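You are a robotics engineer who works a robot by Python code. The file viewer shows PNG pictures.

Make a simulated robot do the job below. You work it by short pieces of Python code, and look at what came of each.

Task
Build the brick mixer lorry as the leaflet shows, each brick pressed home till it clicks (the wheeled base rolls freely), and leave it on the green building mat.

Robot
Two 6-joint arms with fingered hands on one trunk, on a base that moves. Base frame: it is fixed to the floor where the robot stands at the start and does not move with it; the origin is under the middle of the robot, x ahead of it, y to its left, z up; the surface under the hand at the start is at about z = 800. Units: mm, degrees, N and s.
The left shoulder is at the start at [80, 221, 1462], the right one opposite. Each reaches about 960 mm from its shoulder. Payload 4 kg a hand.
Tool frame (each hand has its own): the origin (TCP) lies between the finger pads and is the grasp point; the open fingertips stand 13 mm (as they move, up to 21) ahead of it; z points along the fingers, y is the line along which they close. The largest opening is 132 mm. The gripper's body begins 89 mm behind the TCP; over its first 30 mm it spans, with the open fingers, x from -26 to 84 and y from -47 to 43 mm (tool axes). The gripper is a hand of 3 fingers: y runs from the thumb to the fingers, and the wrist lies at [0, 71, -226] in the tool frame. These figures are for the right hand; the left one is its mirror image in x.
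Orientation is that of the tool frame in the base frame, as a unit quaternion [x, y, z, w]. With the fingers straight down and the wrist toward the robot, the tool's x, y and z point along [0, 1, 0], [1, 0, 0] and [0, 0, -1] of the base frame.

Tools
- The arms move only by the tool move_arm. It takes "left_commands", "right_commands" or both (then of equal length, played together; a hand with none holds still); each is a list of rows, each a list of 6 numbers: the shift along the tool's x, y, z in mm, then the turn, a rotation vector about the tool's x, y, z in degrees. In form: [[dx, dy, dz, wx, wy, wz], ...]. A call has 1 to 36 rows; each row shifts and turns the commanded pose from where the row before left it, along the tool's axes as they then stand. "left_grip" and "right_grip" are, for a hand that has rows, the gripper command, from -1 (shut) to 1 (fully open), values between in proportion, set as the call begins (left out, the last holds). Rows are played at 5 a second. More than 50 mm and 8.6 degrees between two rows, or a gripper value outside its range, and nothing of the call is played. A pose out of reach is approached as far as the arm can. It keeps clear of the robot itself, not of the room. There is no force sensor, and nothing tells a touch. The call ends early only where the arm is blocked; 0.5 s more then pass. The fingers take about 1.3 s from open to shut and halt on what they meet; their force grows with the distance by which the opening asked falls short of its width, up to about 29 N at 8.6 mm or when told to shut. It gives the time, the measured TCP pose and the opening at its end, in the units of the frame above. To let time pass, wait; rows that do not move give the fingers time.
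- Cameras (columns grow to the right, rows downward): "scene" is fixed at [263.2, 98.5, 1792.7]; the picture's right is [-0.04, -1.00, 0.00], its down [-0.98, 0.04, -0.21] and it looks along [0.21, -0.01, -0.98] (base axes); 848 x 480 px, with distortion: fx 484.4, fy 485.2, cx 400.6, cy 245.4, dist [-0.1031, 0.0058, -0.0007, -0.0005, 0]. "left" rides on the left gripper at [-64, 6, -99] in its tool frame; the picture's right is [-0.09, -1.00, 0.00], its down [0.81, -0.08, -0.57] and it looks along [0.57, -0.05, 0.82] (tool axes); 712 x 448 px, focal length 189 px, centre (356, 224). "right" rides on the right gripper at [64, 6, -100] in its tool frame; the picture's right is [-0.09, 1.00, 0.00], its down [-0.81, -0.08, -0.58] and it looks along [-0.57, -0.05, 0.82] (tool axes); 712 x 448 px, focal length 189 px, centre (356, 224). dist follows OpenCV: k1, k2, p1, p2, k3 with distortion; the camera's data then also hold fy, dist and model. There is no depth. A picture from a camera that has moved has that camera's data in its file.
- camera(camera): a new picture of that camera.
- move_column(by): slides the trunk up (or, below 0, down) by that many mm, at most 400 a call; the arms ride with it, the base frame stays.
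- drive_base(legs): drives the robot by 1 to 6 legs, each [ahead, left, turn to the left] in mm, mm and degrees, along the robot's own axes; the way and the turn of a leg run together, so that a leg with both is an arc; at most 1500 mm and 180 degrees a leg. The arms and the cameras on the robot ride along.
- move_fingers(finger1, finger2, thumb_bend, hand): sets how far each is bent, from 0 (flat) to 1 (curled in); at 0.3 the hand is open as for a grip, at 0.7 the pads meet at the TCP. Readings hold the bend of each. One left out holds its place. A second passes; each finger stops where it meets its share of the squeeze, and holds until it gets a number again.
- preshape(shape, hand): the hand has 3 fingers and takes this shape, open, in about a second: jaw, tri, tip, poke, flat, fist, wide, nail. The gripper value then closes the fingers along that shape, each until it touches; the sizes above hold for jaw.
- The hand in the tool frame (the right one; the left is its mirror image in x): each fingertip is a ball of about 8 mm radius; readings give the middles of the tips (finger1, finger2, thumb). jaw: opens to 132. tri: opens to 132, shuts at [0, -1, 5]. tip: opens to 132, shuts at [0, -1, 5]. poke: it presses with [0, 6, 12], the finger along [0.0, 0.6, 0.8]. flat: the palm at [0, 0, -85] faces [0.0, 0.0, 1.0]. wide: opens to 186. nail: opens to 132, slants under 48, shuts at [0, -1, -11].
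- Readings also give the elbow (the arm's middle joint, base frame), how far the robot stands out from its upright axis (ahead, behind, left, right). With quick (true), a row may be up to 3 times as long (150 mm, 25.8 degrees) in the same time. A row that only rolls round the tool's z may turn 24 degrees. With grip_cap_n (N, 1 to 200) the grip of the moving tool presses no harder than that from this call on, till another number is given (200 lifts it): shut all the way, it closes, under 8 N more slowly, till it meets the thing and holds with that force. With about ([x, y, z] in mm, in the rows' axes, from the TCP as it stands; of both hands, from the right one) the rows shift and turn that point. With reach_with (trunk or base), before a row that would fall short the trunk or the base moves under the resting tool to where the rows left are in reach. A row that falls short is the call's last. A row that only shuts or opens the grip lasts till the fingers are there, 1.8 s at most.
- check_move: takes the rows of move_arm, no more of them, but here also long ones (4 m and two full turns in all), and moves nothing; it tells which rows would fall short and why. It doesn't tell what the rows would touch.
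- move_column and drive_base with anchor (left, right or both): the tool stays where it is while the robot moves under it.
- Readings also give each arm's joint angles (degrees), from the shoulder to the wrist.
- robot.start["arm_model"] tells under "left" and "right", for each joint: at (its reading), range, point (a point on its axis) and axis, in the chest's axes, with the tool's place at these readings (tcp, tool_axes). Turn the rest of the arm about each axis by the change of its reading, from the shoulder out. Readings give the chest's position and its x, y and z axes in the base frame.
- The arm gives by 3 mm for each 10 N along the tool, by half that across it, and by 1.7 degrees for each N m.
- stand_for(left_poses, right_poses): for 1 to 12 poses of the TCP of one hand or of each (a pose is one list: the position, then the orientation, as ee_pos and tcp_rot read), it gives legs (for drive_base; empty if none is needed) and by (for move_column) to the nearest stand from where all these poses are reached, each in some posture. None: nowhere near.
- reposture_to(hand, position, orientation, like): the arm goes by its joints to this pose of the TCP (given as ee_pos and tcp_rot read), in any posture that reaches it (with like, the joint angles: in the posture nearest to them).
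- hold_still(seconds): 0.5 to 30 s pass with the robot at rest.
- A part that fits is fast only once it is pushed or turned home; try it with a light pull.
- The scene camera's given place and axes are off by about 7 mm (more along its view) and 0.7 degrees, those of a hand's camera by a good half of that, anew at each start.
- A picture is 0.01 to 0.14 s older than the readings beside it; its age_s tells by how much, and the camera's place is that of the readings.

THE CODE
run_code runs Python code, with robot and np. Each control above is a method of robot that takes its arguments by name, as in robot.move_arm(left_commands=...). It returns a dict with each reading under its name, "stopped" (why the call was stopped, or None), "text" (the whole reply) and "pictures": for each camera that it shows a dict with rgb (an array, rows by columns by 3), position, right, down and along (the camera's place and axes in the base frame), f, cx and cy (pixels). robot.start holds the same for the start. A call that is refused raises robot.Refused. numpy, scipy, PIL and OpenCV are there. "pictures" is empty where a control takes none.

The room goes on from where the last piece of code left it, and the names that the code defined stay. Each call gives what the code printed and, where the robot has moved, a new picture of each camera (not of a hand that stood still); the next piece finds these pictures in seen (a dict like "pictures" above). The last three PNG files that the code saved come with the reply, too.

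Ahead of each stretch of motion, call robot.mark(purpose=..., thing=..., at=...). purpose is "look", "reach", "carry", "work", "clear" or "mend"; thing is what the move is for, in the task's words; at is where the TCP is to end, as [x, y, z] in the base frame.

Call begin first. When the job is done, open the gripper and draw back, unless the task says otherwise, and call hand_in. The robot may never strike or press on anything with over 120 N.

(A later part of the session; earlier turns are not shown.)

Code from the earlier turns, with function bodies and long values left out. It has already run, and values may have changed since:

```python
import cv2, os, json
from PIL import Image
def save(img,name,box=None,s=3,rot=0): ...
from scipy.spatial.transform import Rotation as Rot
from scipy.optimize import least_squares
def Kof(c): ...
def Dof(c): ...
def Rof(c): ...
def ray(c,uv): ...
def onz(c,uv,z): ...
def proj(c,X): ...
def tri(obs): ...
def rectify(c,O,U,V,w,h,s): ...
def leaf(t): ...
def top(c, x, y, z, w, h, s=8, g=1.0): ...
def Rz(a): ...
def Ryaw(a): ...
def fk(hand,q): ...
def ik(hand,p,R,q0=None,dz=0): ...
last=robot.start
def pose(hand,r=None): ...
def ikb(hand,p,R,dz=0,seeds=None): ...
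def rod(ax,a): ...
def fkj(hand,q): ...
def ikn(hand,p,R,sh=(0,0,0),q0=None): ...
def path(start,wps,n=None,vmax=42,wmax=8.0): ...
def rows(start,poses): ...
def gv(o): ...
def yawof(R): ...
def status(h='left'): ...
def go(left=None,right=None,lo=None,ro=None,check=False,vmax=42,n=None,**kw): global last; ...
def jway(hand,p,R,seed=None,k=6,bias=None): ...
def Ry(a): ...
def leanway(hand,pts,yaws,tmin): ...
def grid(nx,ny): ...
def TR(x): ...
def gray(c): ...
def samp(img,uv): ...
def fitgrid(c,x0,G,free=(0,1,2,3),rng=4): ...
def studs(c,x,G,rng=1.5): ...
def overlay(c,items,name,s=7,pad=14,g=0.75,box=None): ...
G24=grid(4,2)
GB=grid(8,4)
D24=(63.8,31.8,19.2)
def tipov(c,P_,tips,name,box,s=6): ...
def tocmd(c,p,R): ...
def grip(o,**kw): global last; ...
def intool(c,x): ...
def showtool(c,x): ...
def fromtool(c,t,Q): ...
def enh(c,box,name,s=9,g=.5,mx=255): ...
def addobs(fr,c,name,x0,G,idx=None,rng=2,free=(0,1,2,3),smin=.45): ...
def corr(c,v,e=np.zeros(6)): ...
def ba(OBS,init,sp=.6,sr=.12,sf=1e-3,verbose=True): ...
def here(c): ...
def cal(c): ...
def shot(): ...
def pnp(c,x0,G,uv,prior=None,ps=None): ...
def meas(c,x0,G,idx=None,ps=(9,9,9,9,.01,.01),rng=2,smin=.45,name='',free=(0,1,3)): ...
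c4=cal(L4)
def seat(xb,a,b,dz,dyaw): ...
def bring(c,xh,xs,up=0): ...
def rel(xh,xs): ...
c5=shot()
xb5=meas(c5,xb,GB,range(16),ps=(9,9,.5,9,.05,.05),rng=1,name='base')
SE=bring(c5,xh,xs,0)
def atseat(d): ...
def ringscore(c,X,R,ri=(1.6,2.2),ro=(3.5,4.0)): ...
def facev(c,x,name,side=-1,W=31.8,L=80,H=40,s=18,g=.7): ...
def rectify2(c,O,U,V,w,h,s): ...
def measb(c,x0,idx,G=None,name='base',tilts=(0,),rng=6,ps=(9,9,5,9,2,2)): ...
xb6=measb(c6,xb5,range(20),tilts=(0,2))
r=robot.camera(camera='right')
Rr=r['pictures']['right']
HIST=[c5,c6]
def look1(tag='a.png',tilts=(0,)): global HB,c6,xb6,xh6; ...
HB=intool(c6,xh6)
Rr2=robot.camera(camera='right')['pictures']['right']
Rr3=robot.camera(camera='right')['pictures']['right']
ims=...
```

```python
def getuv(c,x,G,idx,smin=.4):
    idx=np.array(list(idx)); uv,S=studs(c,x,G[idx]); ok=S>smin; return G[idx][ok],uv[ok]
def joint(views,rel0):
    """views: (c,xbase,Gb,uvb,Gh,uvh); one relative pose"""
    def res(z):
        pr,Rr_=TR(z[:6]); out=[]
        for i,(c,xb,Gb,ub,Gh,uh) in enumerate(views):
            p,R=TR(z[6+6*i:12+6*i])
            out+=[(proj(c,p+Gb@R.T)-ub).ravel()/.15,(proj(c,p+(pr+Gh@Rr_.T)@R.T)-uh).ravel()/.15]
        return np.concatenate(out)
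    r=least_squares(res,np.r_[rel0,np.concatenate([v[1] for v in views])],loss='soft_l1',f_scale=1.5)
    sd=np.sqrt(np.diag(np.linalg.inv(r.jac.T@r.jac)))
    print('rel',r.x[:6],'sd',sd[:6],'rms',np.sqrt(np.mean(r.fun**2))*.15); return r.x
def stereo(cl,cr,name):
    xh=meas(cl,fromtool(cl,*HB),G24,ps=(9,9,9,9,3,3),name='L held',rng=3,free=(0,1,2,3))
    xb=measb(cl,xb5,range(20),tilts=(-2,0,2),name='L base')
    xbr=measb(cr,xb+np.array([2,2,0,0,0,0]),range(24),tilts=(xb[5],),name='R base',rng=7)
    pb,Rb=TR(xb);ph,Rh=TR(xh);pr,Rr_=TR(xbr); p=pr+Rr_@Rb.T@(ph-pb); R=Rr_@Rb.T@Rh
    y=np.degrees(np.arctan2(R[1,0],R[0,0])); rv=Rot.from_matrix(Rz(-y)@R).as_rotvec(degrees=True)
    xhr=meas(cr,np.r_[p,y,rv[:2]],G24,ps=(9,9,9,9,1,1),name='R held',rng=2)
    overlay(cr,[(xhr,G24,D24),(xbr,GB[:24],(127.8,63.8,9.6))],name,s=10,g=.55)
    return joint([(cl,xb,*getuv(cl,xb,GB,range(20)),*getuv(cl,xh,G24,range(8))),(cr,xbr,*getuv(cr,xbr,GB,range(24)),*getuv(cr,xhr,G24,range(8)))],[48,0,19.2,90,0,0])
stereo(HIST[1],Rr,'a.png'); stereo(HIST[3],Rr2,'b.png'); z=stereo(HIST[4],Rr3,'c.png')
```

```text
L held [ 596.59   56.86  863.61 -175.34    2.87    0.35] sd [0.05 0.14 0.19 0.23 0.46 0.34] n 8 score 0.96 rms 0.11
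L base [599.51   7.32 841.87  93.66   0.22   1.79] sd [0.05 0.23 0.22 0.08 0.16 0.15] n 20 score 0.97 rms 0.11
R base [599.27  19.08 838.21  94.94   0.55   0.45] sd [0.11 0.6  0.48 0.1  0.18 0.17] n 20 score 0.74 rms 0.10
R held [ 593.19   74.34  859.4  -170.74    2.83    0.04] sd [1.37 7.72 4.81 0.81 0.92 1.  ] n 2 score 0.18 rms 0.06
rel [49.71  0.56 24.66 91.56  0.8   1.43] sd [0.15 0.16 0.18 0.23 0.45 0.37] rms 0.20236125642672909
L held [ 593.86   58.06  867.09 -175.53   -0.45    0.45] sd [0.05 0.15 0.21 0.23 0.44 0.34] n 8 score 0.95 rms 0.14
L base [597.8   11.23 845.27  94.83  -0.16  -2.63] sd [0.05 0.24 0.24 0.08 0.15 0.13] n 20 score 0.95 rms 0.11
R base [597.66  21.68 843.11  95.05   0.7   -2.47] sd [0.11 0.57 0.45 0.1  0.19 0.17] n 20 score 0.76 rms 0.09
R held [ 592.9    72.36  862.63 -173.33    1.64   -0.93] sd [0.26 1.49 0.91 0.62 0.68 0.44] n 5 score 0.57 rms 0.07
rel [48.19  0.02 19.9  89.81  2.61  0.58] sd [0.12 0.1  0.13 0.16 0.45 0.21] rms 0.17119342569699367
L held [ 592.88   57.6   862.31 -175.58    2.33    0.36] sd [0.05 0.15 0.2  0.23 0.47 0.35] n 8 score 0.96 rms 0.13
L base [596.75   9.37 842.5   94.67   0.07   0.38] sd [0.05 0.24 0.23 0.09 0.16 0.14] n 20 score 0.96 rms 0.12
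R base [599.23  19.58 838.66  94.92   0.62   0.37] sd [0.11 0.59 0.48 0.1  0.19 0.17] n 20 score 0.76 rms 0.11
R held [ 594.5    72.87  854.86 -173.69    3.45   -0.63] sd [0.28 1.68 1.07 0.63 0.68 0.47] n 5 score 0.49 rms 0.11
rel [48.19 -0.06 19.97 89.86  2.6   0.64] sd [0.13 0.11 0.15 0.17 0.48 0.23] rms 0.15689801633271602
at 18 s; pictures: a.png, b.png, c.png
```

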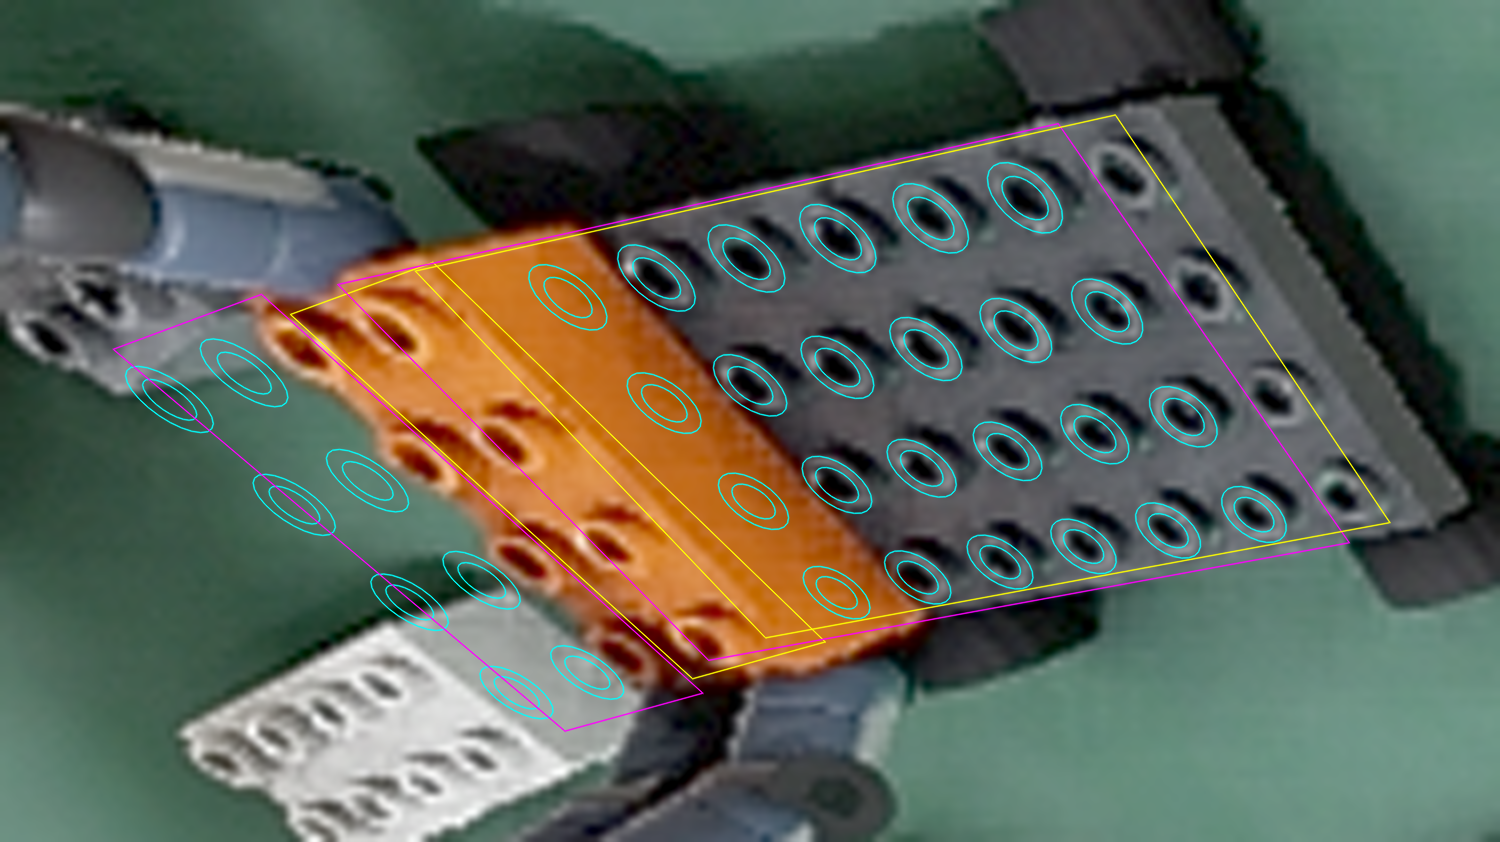

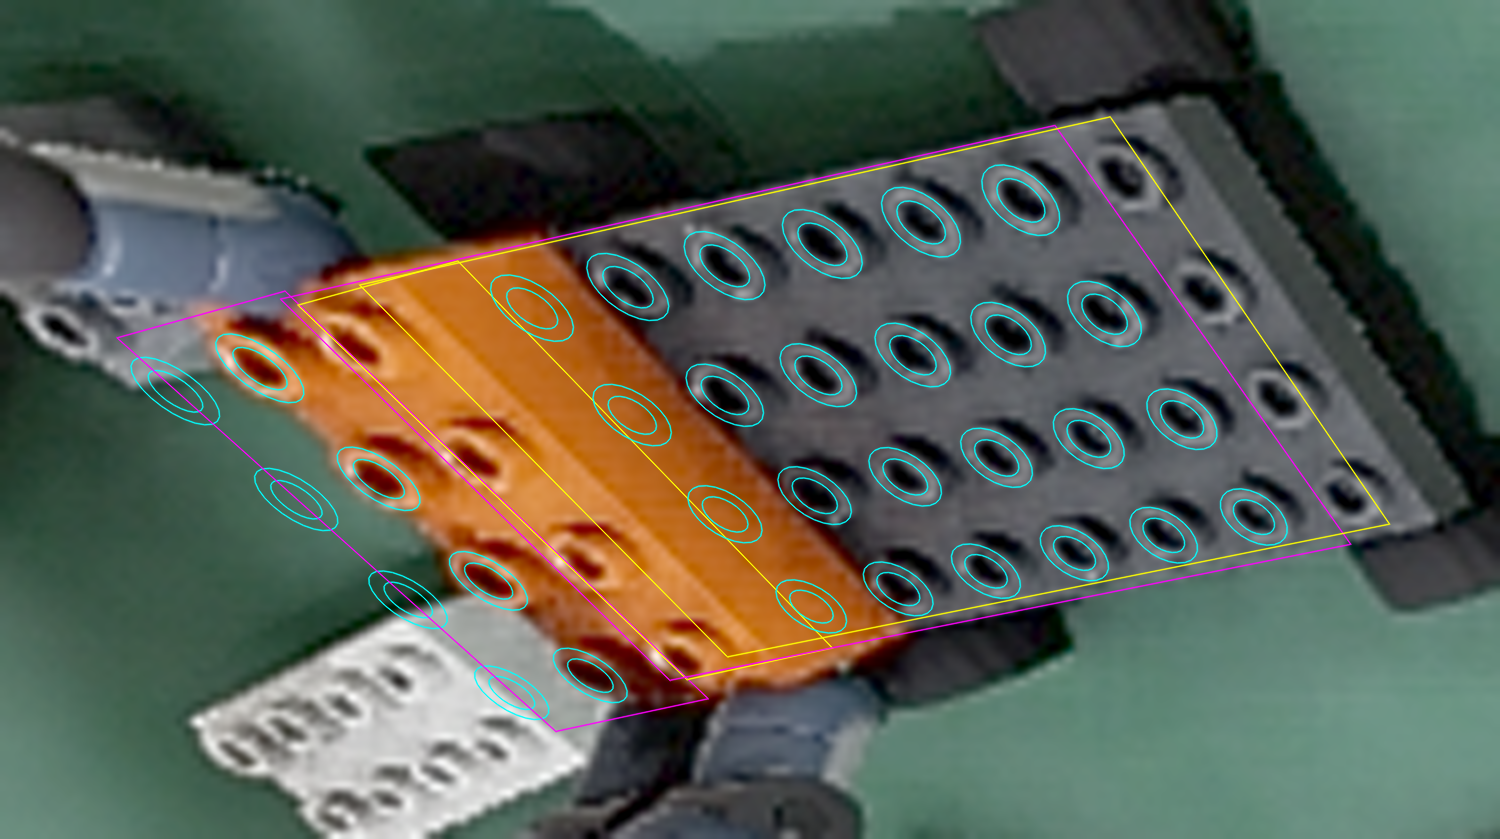

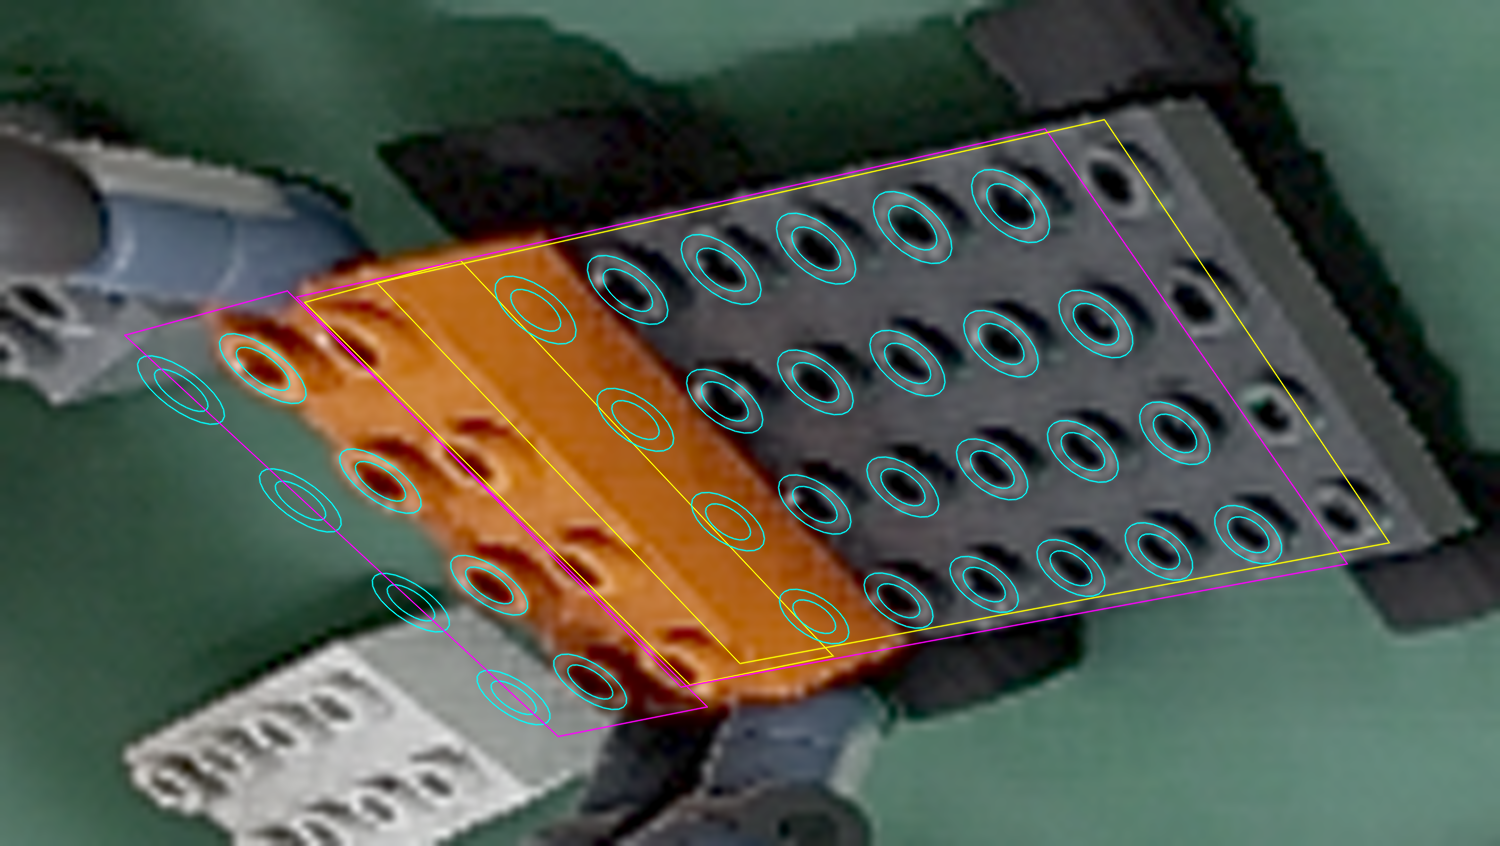

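```python
def stereo(cl,cr,name):
    xh=meas(cl,fromtool(cl,*HB),G24,ps=(9,9,9,9,3,3),name='L held',rng=3,free=(0,1,2,3))
    xb=measb(cl,xb5,range(20),tilts=(-2,0,2),name='L base')
    xbr=measb(cr,xb+np.array([2,-5,-3,0,0,0]),range(24),tilts=(xb[5],),name='R base',rng=4)
    pb,Rb=TR(xb);ph,Rh=TR(xh);pr,Rr_=TR(xbr); p=pr+Rr_@Rb.T@(ph-pb); R=Rr_@Rb.T@Rh
    y=np.degrees(np.arctan2(R[1,0],R[0,0])); rv=Rot.from_matrix(Rz(-y)@R).as_rotvec(degrees=True)
    xhr=meas(cr,np.r_[p,y,rv[:2]],G24,ps=(9,9,9,9,1,1),name='R held',rng=5)
    overlay(cr,[(xhr,G24,D24),(xbr,GB[:24],(127.8,63.8,9.6))],name,s=10,g=.55)
    joint([(cr,xbr,*getuv(cr,xbr,GB,range(24)),*getuv(cr,xhr,G24,range(8)))],[48,0,19.2,90,0,0])
    return joint([(cl,xb,*getuv(cl,xb,GB,range(20)),*getuv(cl,xh,G24,range(8))),(cr,xbr,*getuv(cr,xbr,GB,range(24)),*getuv(cr,xhr,G24,range(8)))],[48,0,19.2,90,0,0])
stereo(HIST[1],Rr,'a.png'); stereo(HIST[3],Rr2,'b.png'); z=stereo(HIST[4],Rr3,'c.png')
```

```text
L held [ 596.59   56.86  863.61 -175.34    2.87    0.35] sd [0.05 0.14 0.19 0.23 0.46 0.34] n 8 score 0.96 rms 0.11
L base [599.51   7.32 841.87  93.66   0.22   1.79] sd [0.05 0.23 0.22 0.08 0.16 0.15] n 20 score 0.97 rms 0.11
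R base [600.65   3.15 838.33  94.96   0.57   0.39] sd [0.1  0.52 0.44 0.07 0.16 0.14] n 24 score 0.88 rms 0.09
R held [ 596.37   53.58  856.98 -175.35    1.67    0.46] sd [0.16 1.04 0.69 0.38 0.43 0.31] n 8 score 0.81 rms 0.10
rel [50.43  0.07 18.99 89.62  1.4   1.13] sd [1.18 0.13 0.79 0.41 0.5  0.36] rms 0.09715172173445533
rel [47.54 -0.15 21.03 90.64  1.58  0.1 ] sd [0.12 0.1  0.11 0.15 0.34 0.19] rms 0.15863593661228712
L held [ 593.86   58.06  867.09 -175.53   -0.45    0.45] sd [0.05 0.15 0.21 0.23 0.44 0.34] n 8 score 0.95 rms 0.14
L base [597.8   11.23 845.27  94.83  -0.16  -2.63] sd [0.05 0.24 0.24 0.08 0.15 0.13] n 20 score 0.95 rms 0.11
R base [599.08   5.65 842.5   95.     0.65  -2.53] sd [0.09 0.49 0.41 0.07 0.17 0.14] n 24 score 0.93 rms 0.09
R held [ 594.72   54.33  864.02 -175.54   -1.13    0.62] sd [0.16 1.02 0.65 0.38 0.47 0.32] n 8 score 0.86 rms 0.12
rel [50.02  0.37 19.16 89.44  1.23  1.35] sd [1.11 0.13 0.8  0.39 0.53 0.39] rms 0.10417861015221086
rel [48.39  0.15 20.27 89.87  1.61  0.71] sd [0.11 0.09 0.11 0.14 0.32 0.19] rms 0.12849901740270597
L held [ 592.88   57.6   862.31 -175.58    2.33    0.36] sd [0.05 0.15 0.2  0.23 0.47 0.35] n 8 score 0.96 rms 0.13
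L base [596.75   9.37 842.5   94.67   0.07   0.38] sd [0.05 0.24 0.23 0.09 0.16 0.14] n 20 score 0.96 rms 0.12
R base [600.68   3.12 839.19  94.87   0.62   0.38] sd [0.09 0.52 0.44 0.08 0.17 0.14] n 24 score 0.92 rms 0.12
R held [ 596.3    54.49  857.21 -175.58    2.01    0.61] sd [0.16 1.09 0.72 0.39 0.43 0.34] n 8 score 0.84 rms 0.13
rel [51.59  0.21 18.25 89.52  1.58  1.28] sd [1.23 0.13 0.82 0.41 0.5  0.39] rms 0.12036782285542467
rel [48.41  0.01 20.36 89.85  1.79  0.66] sd [0.11 0.09 0.11 0.14 0.32 0.19] rms 0.13167249539996972
at 18 s; pictures: a.png, b.png, c.png
```

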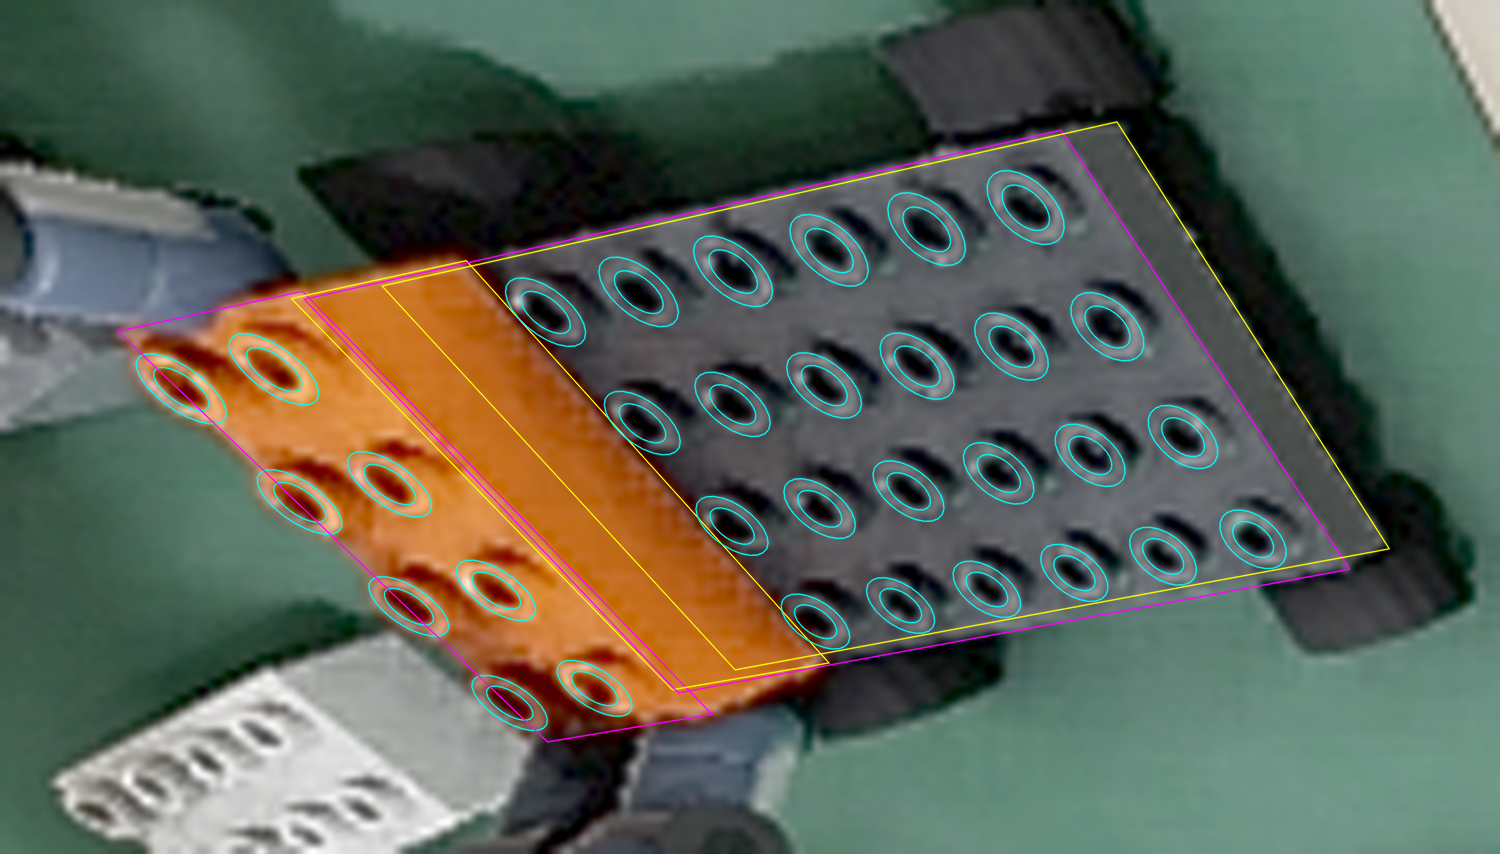

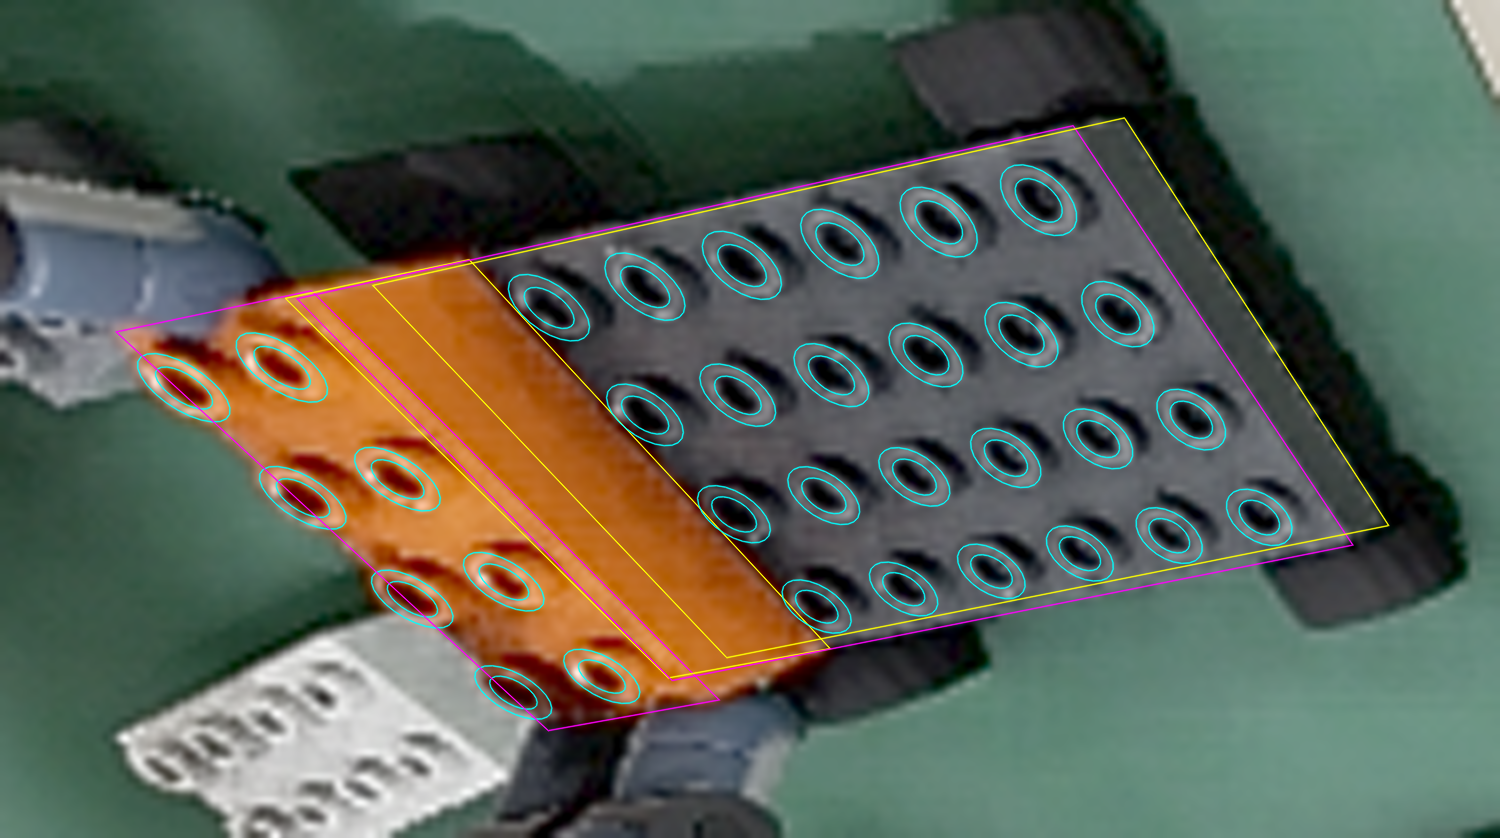

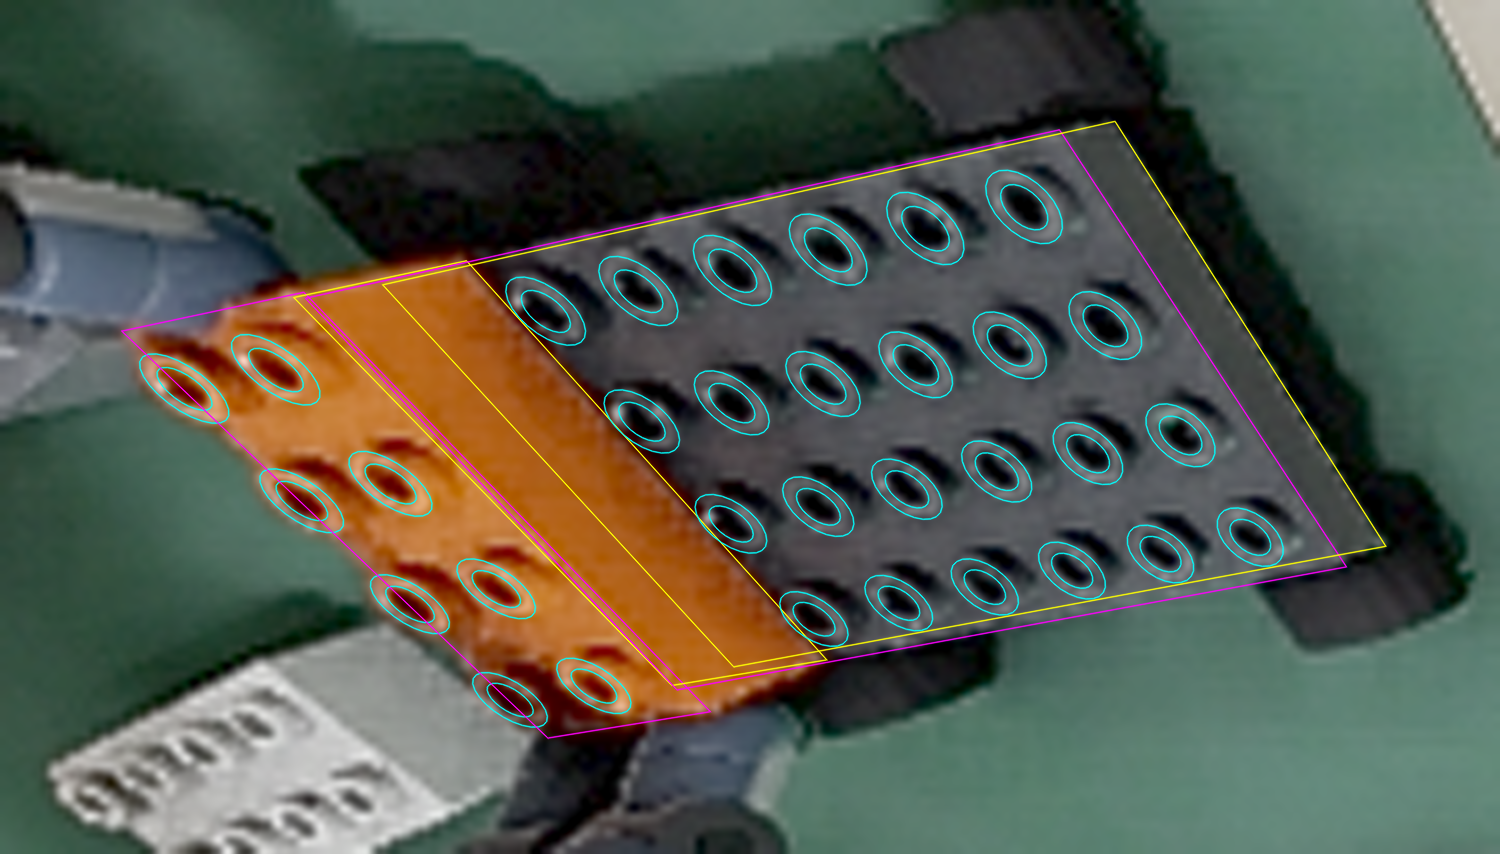

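```python
def Rx(a): return Rot.from_euler('x',a,degrees=True).as_matrix()
def hold(n,**kw):
    global last
    last=robot.move_arm(left_commands=[[0]*6]*n,**kw); status()
def shotR(): return robot.camera(camera='right')['pictures']['right']
go([(SE[0]+[0,0,-17],Rx(2)@SE[1])],vmax=2.5)
cL=shot(); cR=shotR(); HIST.append(cL)
z=stereo(cL,cR,'a.png')
xh6=meas(cL,fromtool(cL,*HB),G24,ps=(9,9,9,9,3,3),name='held',rng=3,free=(0,1,2,3)); showtool(cL,xh6)
facev(cL,xh6,'c.png',side=-1,H=50,g=.5)
```

```text
left t 19.8 pos [599.3  60.6 852.3] yaw -175.2 err [-0.1  -2.77 15.34] [-0.24  0.07  0.13] open 58.5 tips [[-11.7, 39.8, 5.1], [12.4, 39.6, 3.9], [0.3, -34.5, 1.6]] stopped None chest [-0.2, -1.2, 1462.4]
L held [ 594.93   56.28  859.5  -175.64    0.24    0.24] sd [0.04 0.12 0.16 0.2  0.41 0.32] n 8 score 0.96 rms 0.07
L base [598.86   8.79 840.25  94.75   0.03   0.24] sd [0.05 0.22 0.22 0.08 0.16 0.14] n 20 score 0.97 rms 0.11
R base [601.33   3.25 839.17  94.98   0.46   0.3 ] sd [0.09 0.53 0.46 0.07 0.18 0.14] n 24 score 0.92 rms 0.12
R held [ 596.95   53.59  856.66 -175.73   -0.02    0.87] sd [0.16 1.05 0.7  0.38 0.44 0.33] n 8 score 0.82 rms 0.10
rel [50.59  0.16 17.65 89.23 -0.37  1.43] sd [1.2  0.13 0.81 0.4  0.51 0.38] rms 0.11877872933268925
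rel [47.67 -0.01 19.63 89.75 -0.19  0.6 ] sd [0.11 0.09 0.11 0.13 0.31 0.18] rms 0.12108529755489507
held [ 594.93   56.28  859.5  -175.64    0.24    0.24] sd [0.04 0.12 0.16 0.2  0.41 0.32] n 8 score 0.96 rms 0.07
  in tool [ 2.89  4.35 -8.44] axis angle -0.39 normal tilt x,y -2.01 0.52
at 20 s; pictures: scene, a.png, c.png
```

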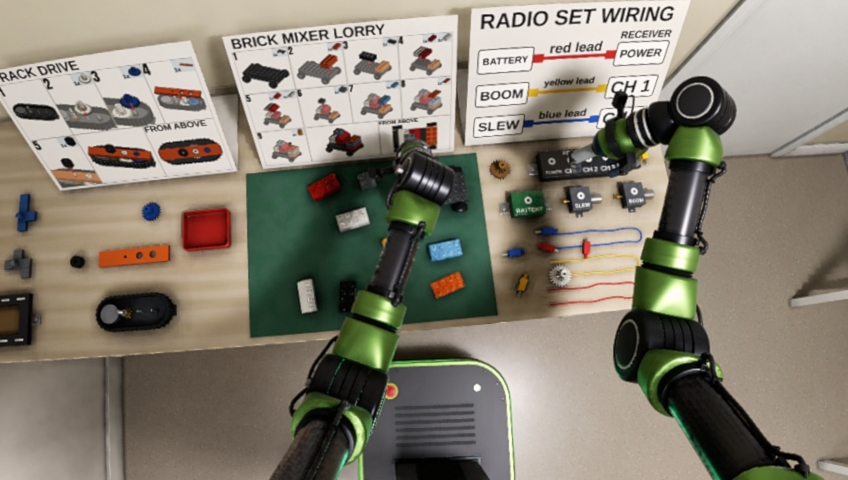

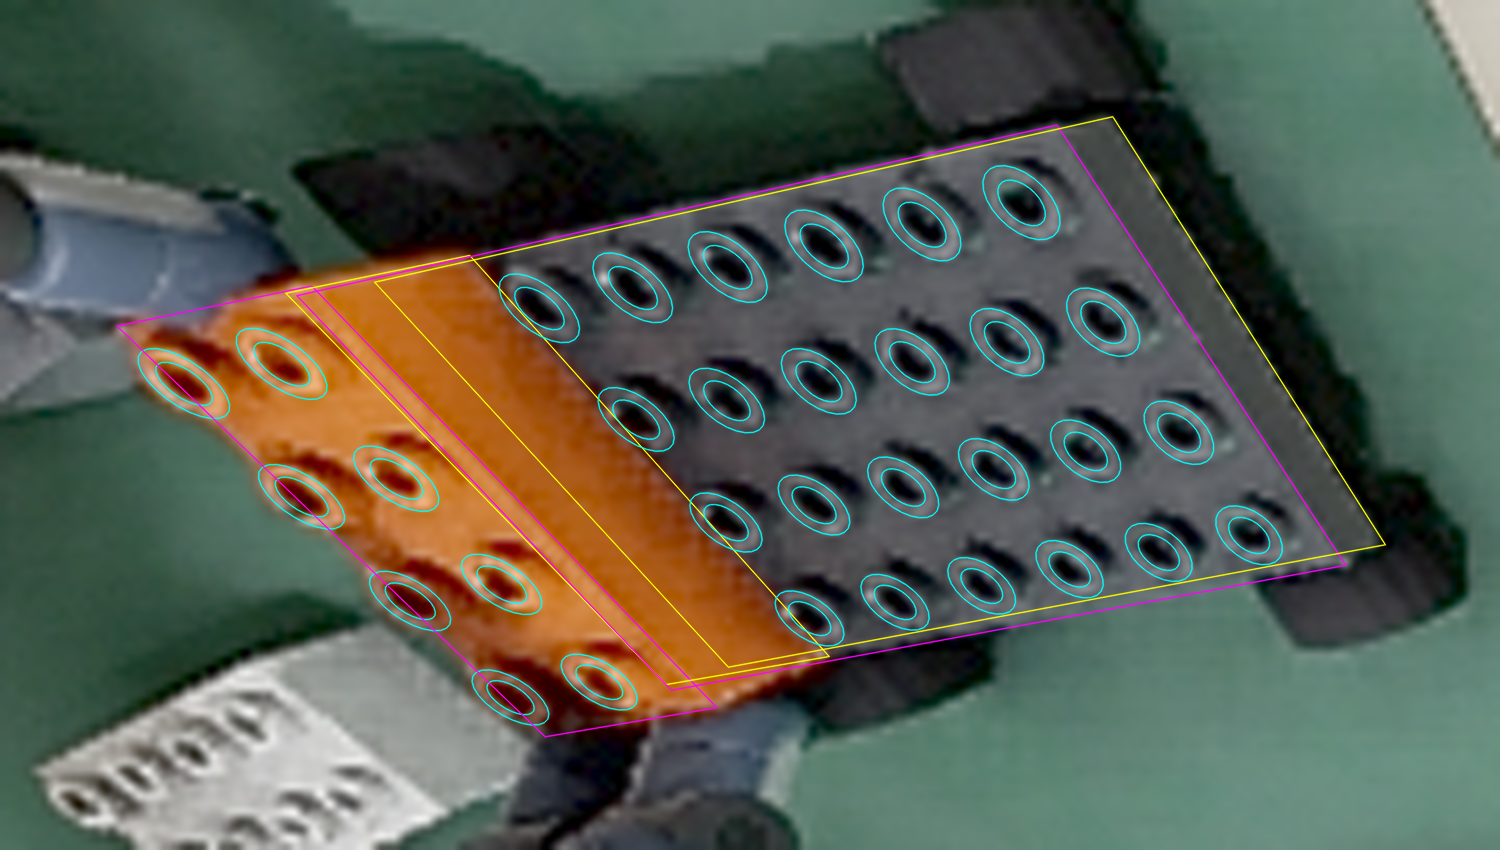

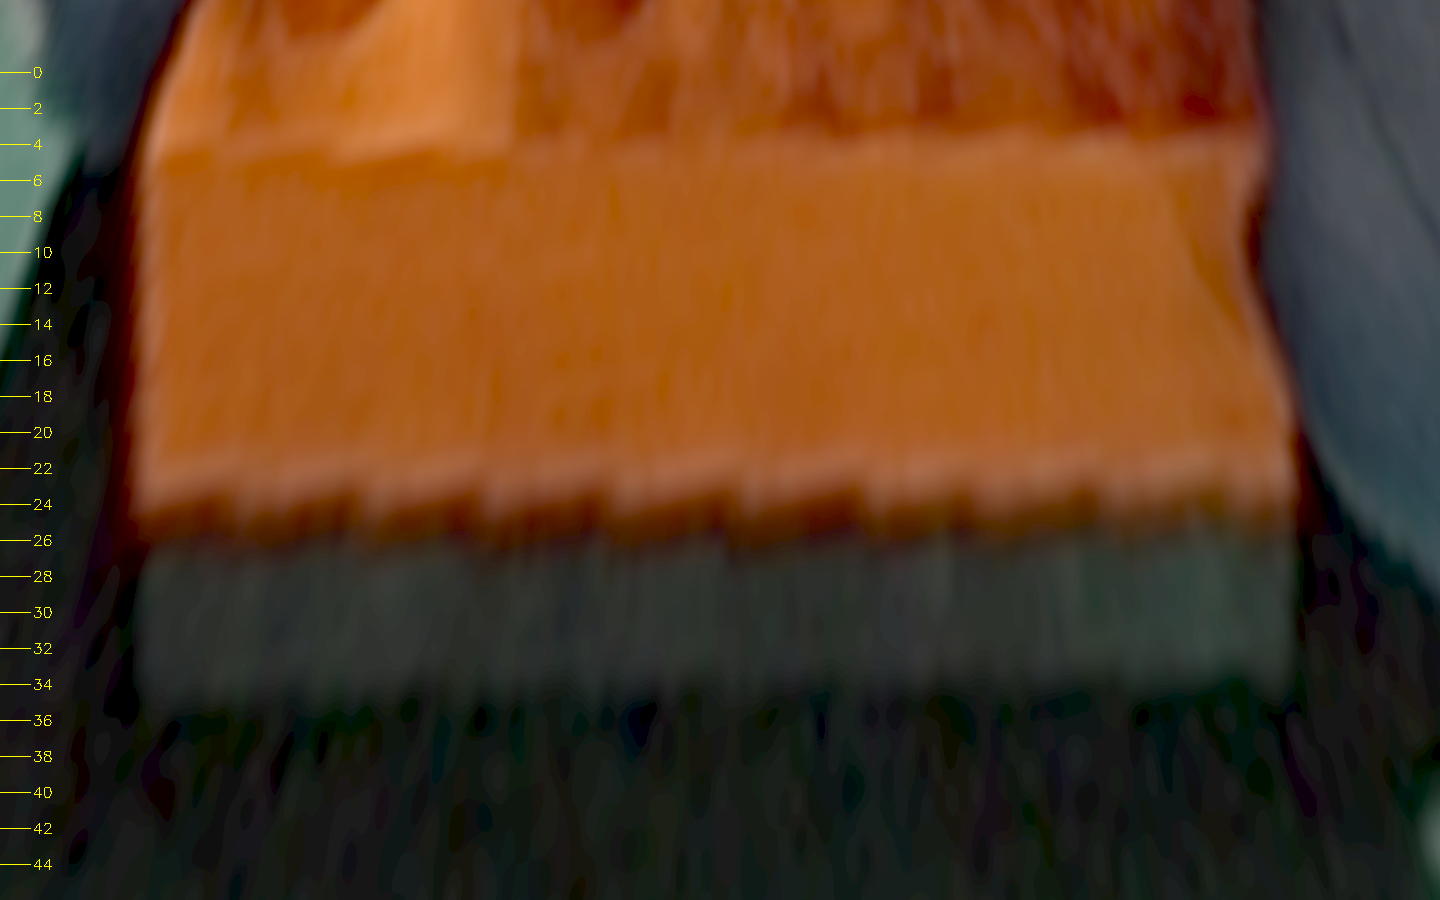

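```python
HB=intool(cL,xh6)
go([(SE[0]+[0,0,-17.5],Ry(2.5)@Rx(1.5)@SE[1])],n=3)
cL=shot(); cR=shotR(); HIST.append(cL)
z=stereo(cL,cR,'a.png')
xh6=meas(cL,fromtool(cL,*HB),G24,ps=(9,9,9,9,3,3),name='held',rng=3,free=(0,1,2,3)); showtool(cL,xh6)
facev(cL,xh6,'c.png',side=-1,H=50,g=.5)
```

```text
left t 21.0 pos [599.7  60.3 850.7] yaw -175.4 err [ 0.3  -3.07 14.24] [-0.22 -0.58 -0.07] open 58.5 tips [[-11.7, 41.1, 5.1], [12.4, 41.5, 5.0], [0.3, -33.1, 2.2]] stopped None chest [0.2, -1.1, 1462.3]
L held [ 594.3    56.88  860.25 -175.67    0.68   -0.24] sd [0.04 0.13 0.18 0.22 0.41 0.34] n 8 score 0.96 rms 0.09
L base [597.75   9.18 841.64  94.61  -0.01   0.64] sd [0.05 0.22 0.21 0.08 0.15 0.13] n 20 score 0.98 rms 0.10
R base [601.43   2.66 839.61  94.78   0.54   0.63] sd [0.09 0.48 0.41 0.07 0.17 0.14] n 24 score 0.94 rms 0.09
R held [ 597.62   52.58  856.71 -175.88    0.06    0.06] sd [0.16 1.09 0.73 0.4  0.45 0.35] n 8 score 0.81 rms 0.11
rel [50.02 -0.18 17.56 89.29 -0.68  0.69] sd [1.22 0.13 0.82 0.42 0.52 0.4 ] rms 0.09601744893633617
rel [47.58 -0.35 19.18 89.79 -0.33 -0.02] sd [0.11 0.09 0.1  0.13 0.3  0.18] rms 0.1080118827419689
held [ 594.3    56.88  860.25 -175.67    0.68   -0.24] sd [0.04 0.13 0.18 0.22 0.41 0.34] n 8 score 0.96 rms 0.09
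  in tool [ 2.87  5.09 -8.72] axis angle -0.17 normal tilt x,y -2.15 1.97
at 21 s; pictures: scene, a.png, c.png
```

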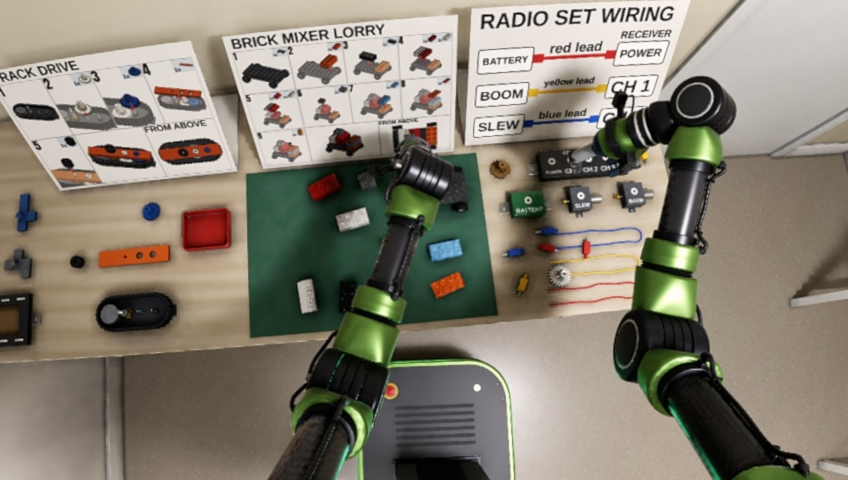

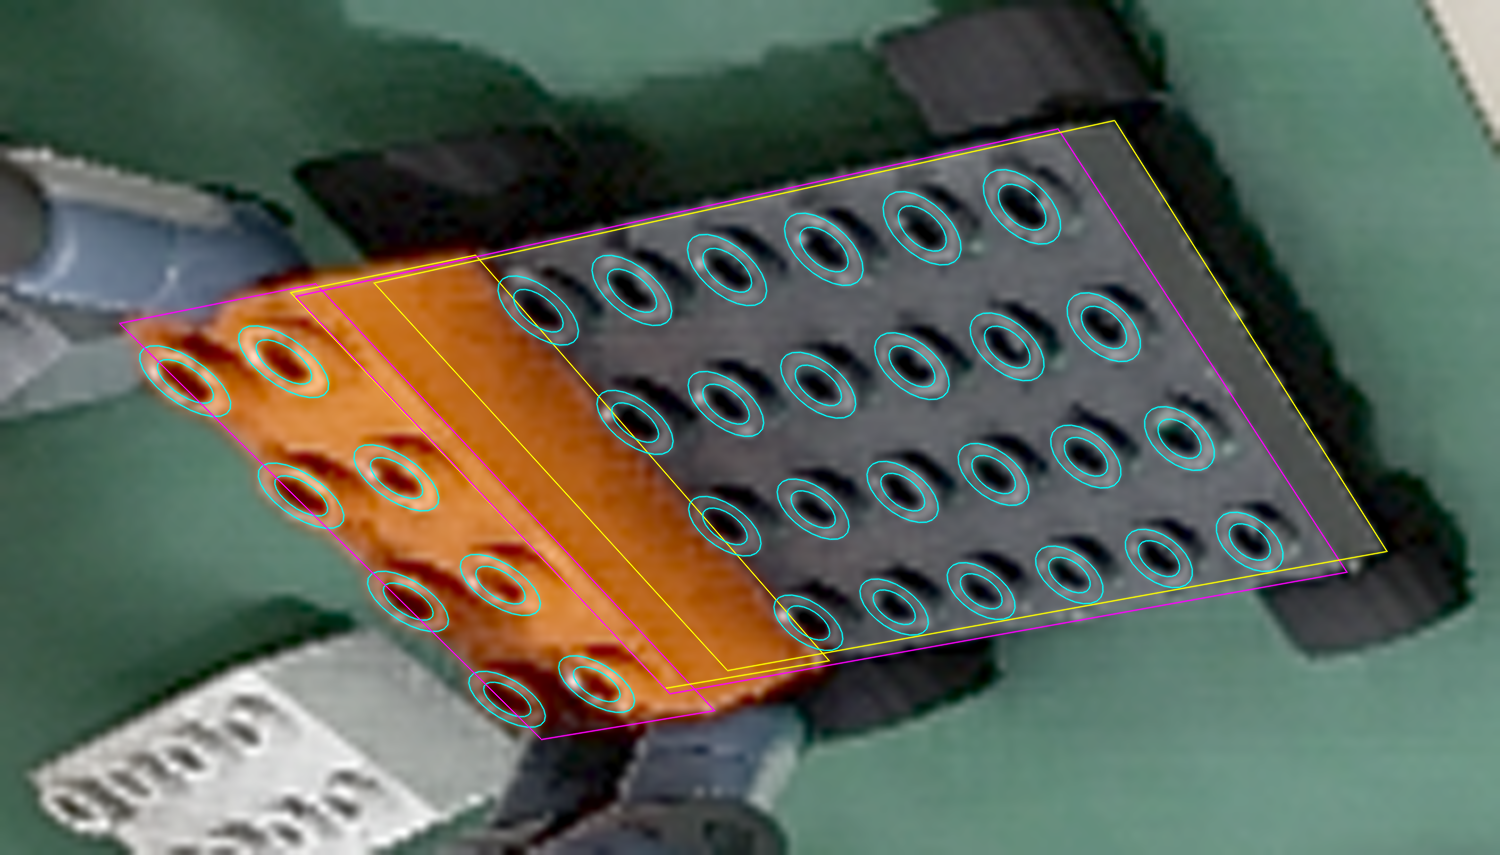

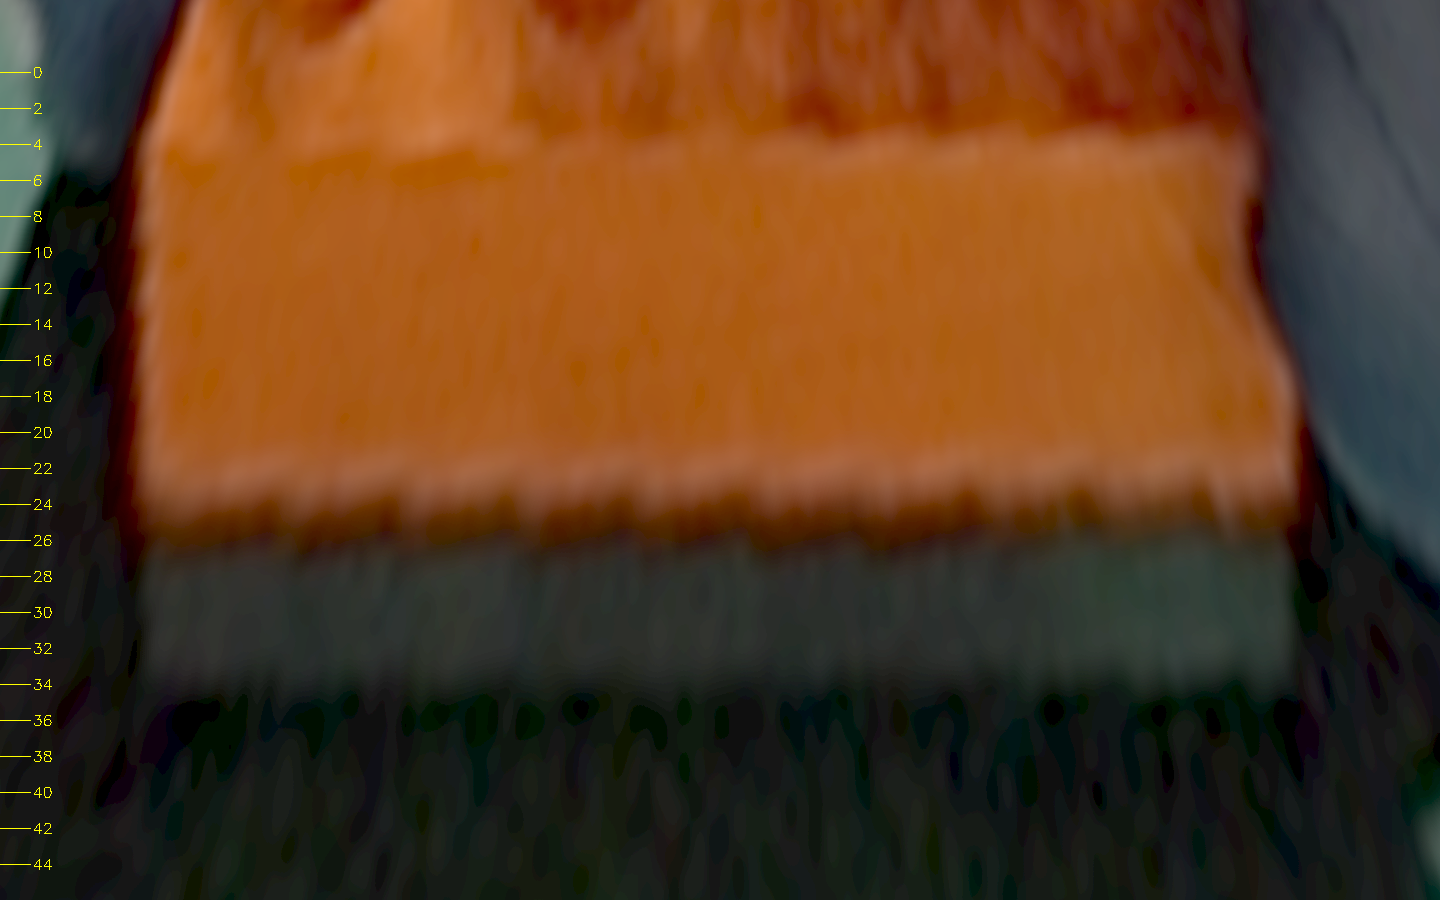

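```python
go([(SE[0]+[-0.5,0,-3.0],Ry(1.0)@Rx(1.5)@SE[1])],vmax=6)
cL=shot(); cR=shotR(); HIST.append(cL); HB=intool(HIST[-2],xh6)
z=stereo(cL,cR,'a.png')
S2=robot.camera(camera='scene')['pictures']['scene']
def topv(c,x,y,z,w,h,s=4,g=.7,name='b.png',step=20):
    im=rectify2(c,[x+h/2,y+w/2,z],[0,-1,0],[-1,0,0],w,h,s); im=np.ascontiguousarray((255*(im/255.)**g).astype(np.uint8))
    for X_ in range(int(np.ceil((x-h/2)/step))*step,int(x+h/2),step):
        for Y_ in range(int(np.ceil((y-w/2)/step))*step,int(y+w/2),step):
            u=int((y+w/2-Y_)*s);v=int((x+h/2-X_)*s); cv2.drawMarker(im,(u,v),(255,255,0),0,5,1)
            if Y_-step<y-w/2: cv2.putText(im,str(X_),(u-34,v-3),0,.45,(255,255,0),1)
            if X_-step<x-h/2: cv2.putText(im,str(Y_),(u-14,v-8),0,.45,(255,255,0),1)
    Image.fromarray(im).save(name)
topv(S2,490,150,823.7,400,340,3.8,name='b.png')
topv(c4,450,60,828.2,240,200,6,name='c.png')
```

```text
left t 22.0 pos [598.5  63.  852.7] yaw -175.4 err [-0.4  -0.37  1.74] [-0.19  0.27 -0.01] open 58.8 tips [[-11.0, 39.2, 5.0], [12.1, 40.1, 5.0], [0.0, -33.6, 2.2]] stopped None chest [3.7, -0.8, 1461.6]
L held [ 594.61   58.89  860.53 -175.69    0.15   -0.41] sd [0.04 0.13 0.19 0.22 0.43 0.34] n 8 score 0.96 rms 0.09
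L base [598.1   11.27 841.52  94.56  -0.01   0.26] sd [0.05 0.22 0.22 0.08 0.15 0.14] n 20 score 0.97 rms 0.13
R base [598.96   4.47 838.3   94.68   0.69   0.31] sd [0.1  0.51 0.44 0.07 0.17 0.14] n 24 score 0.92 rms 0.11
R held [ 595.13   54.9   855.34 -175.65   -0.15   -0.51] sd [0.17 1.06 0.71 0.39 0.46 0.33] n 8 score 0.86 rms 0.13
rel [50.63 -0.07 17.22 89.64 -0.53  0.25] sd [1.21 0.14 0.81 0.42 0.54 0.4 ] rms 0.11419535446626228
rel [47.65 -0.28 19.22 89.84 -0.19 -0.22] sd [0.11 0.09 0.11 0.14 0.32 0.19] rms 0.12568144798252964
at 22 s; pictures: scene, a.png, b.png, c.png
```

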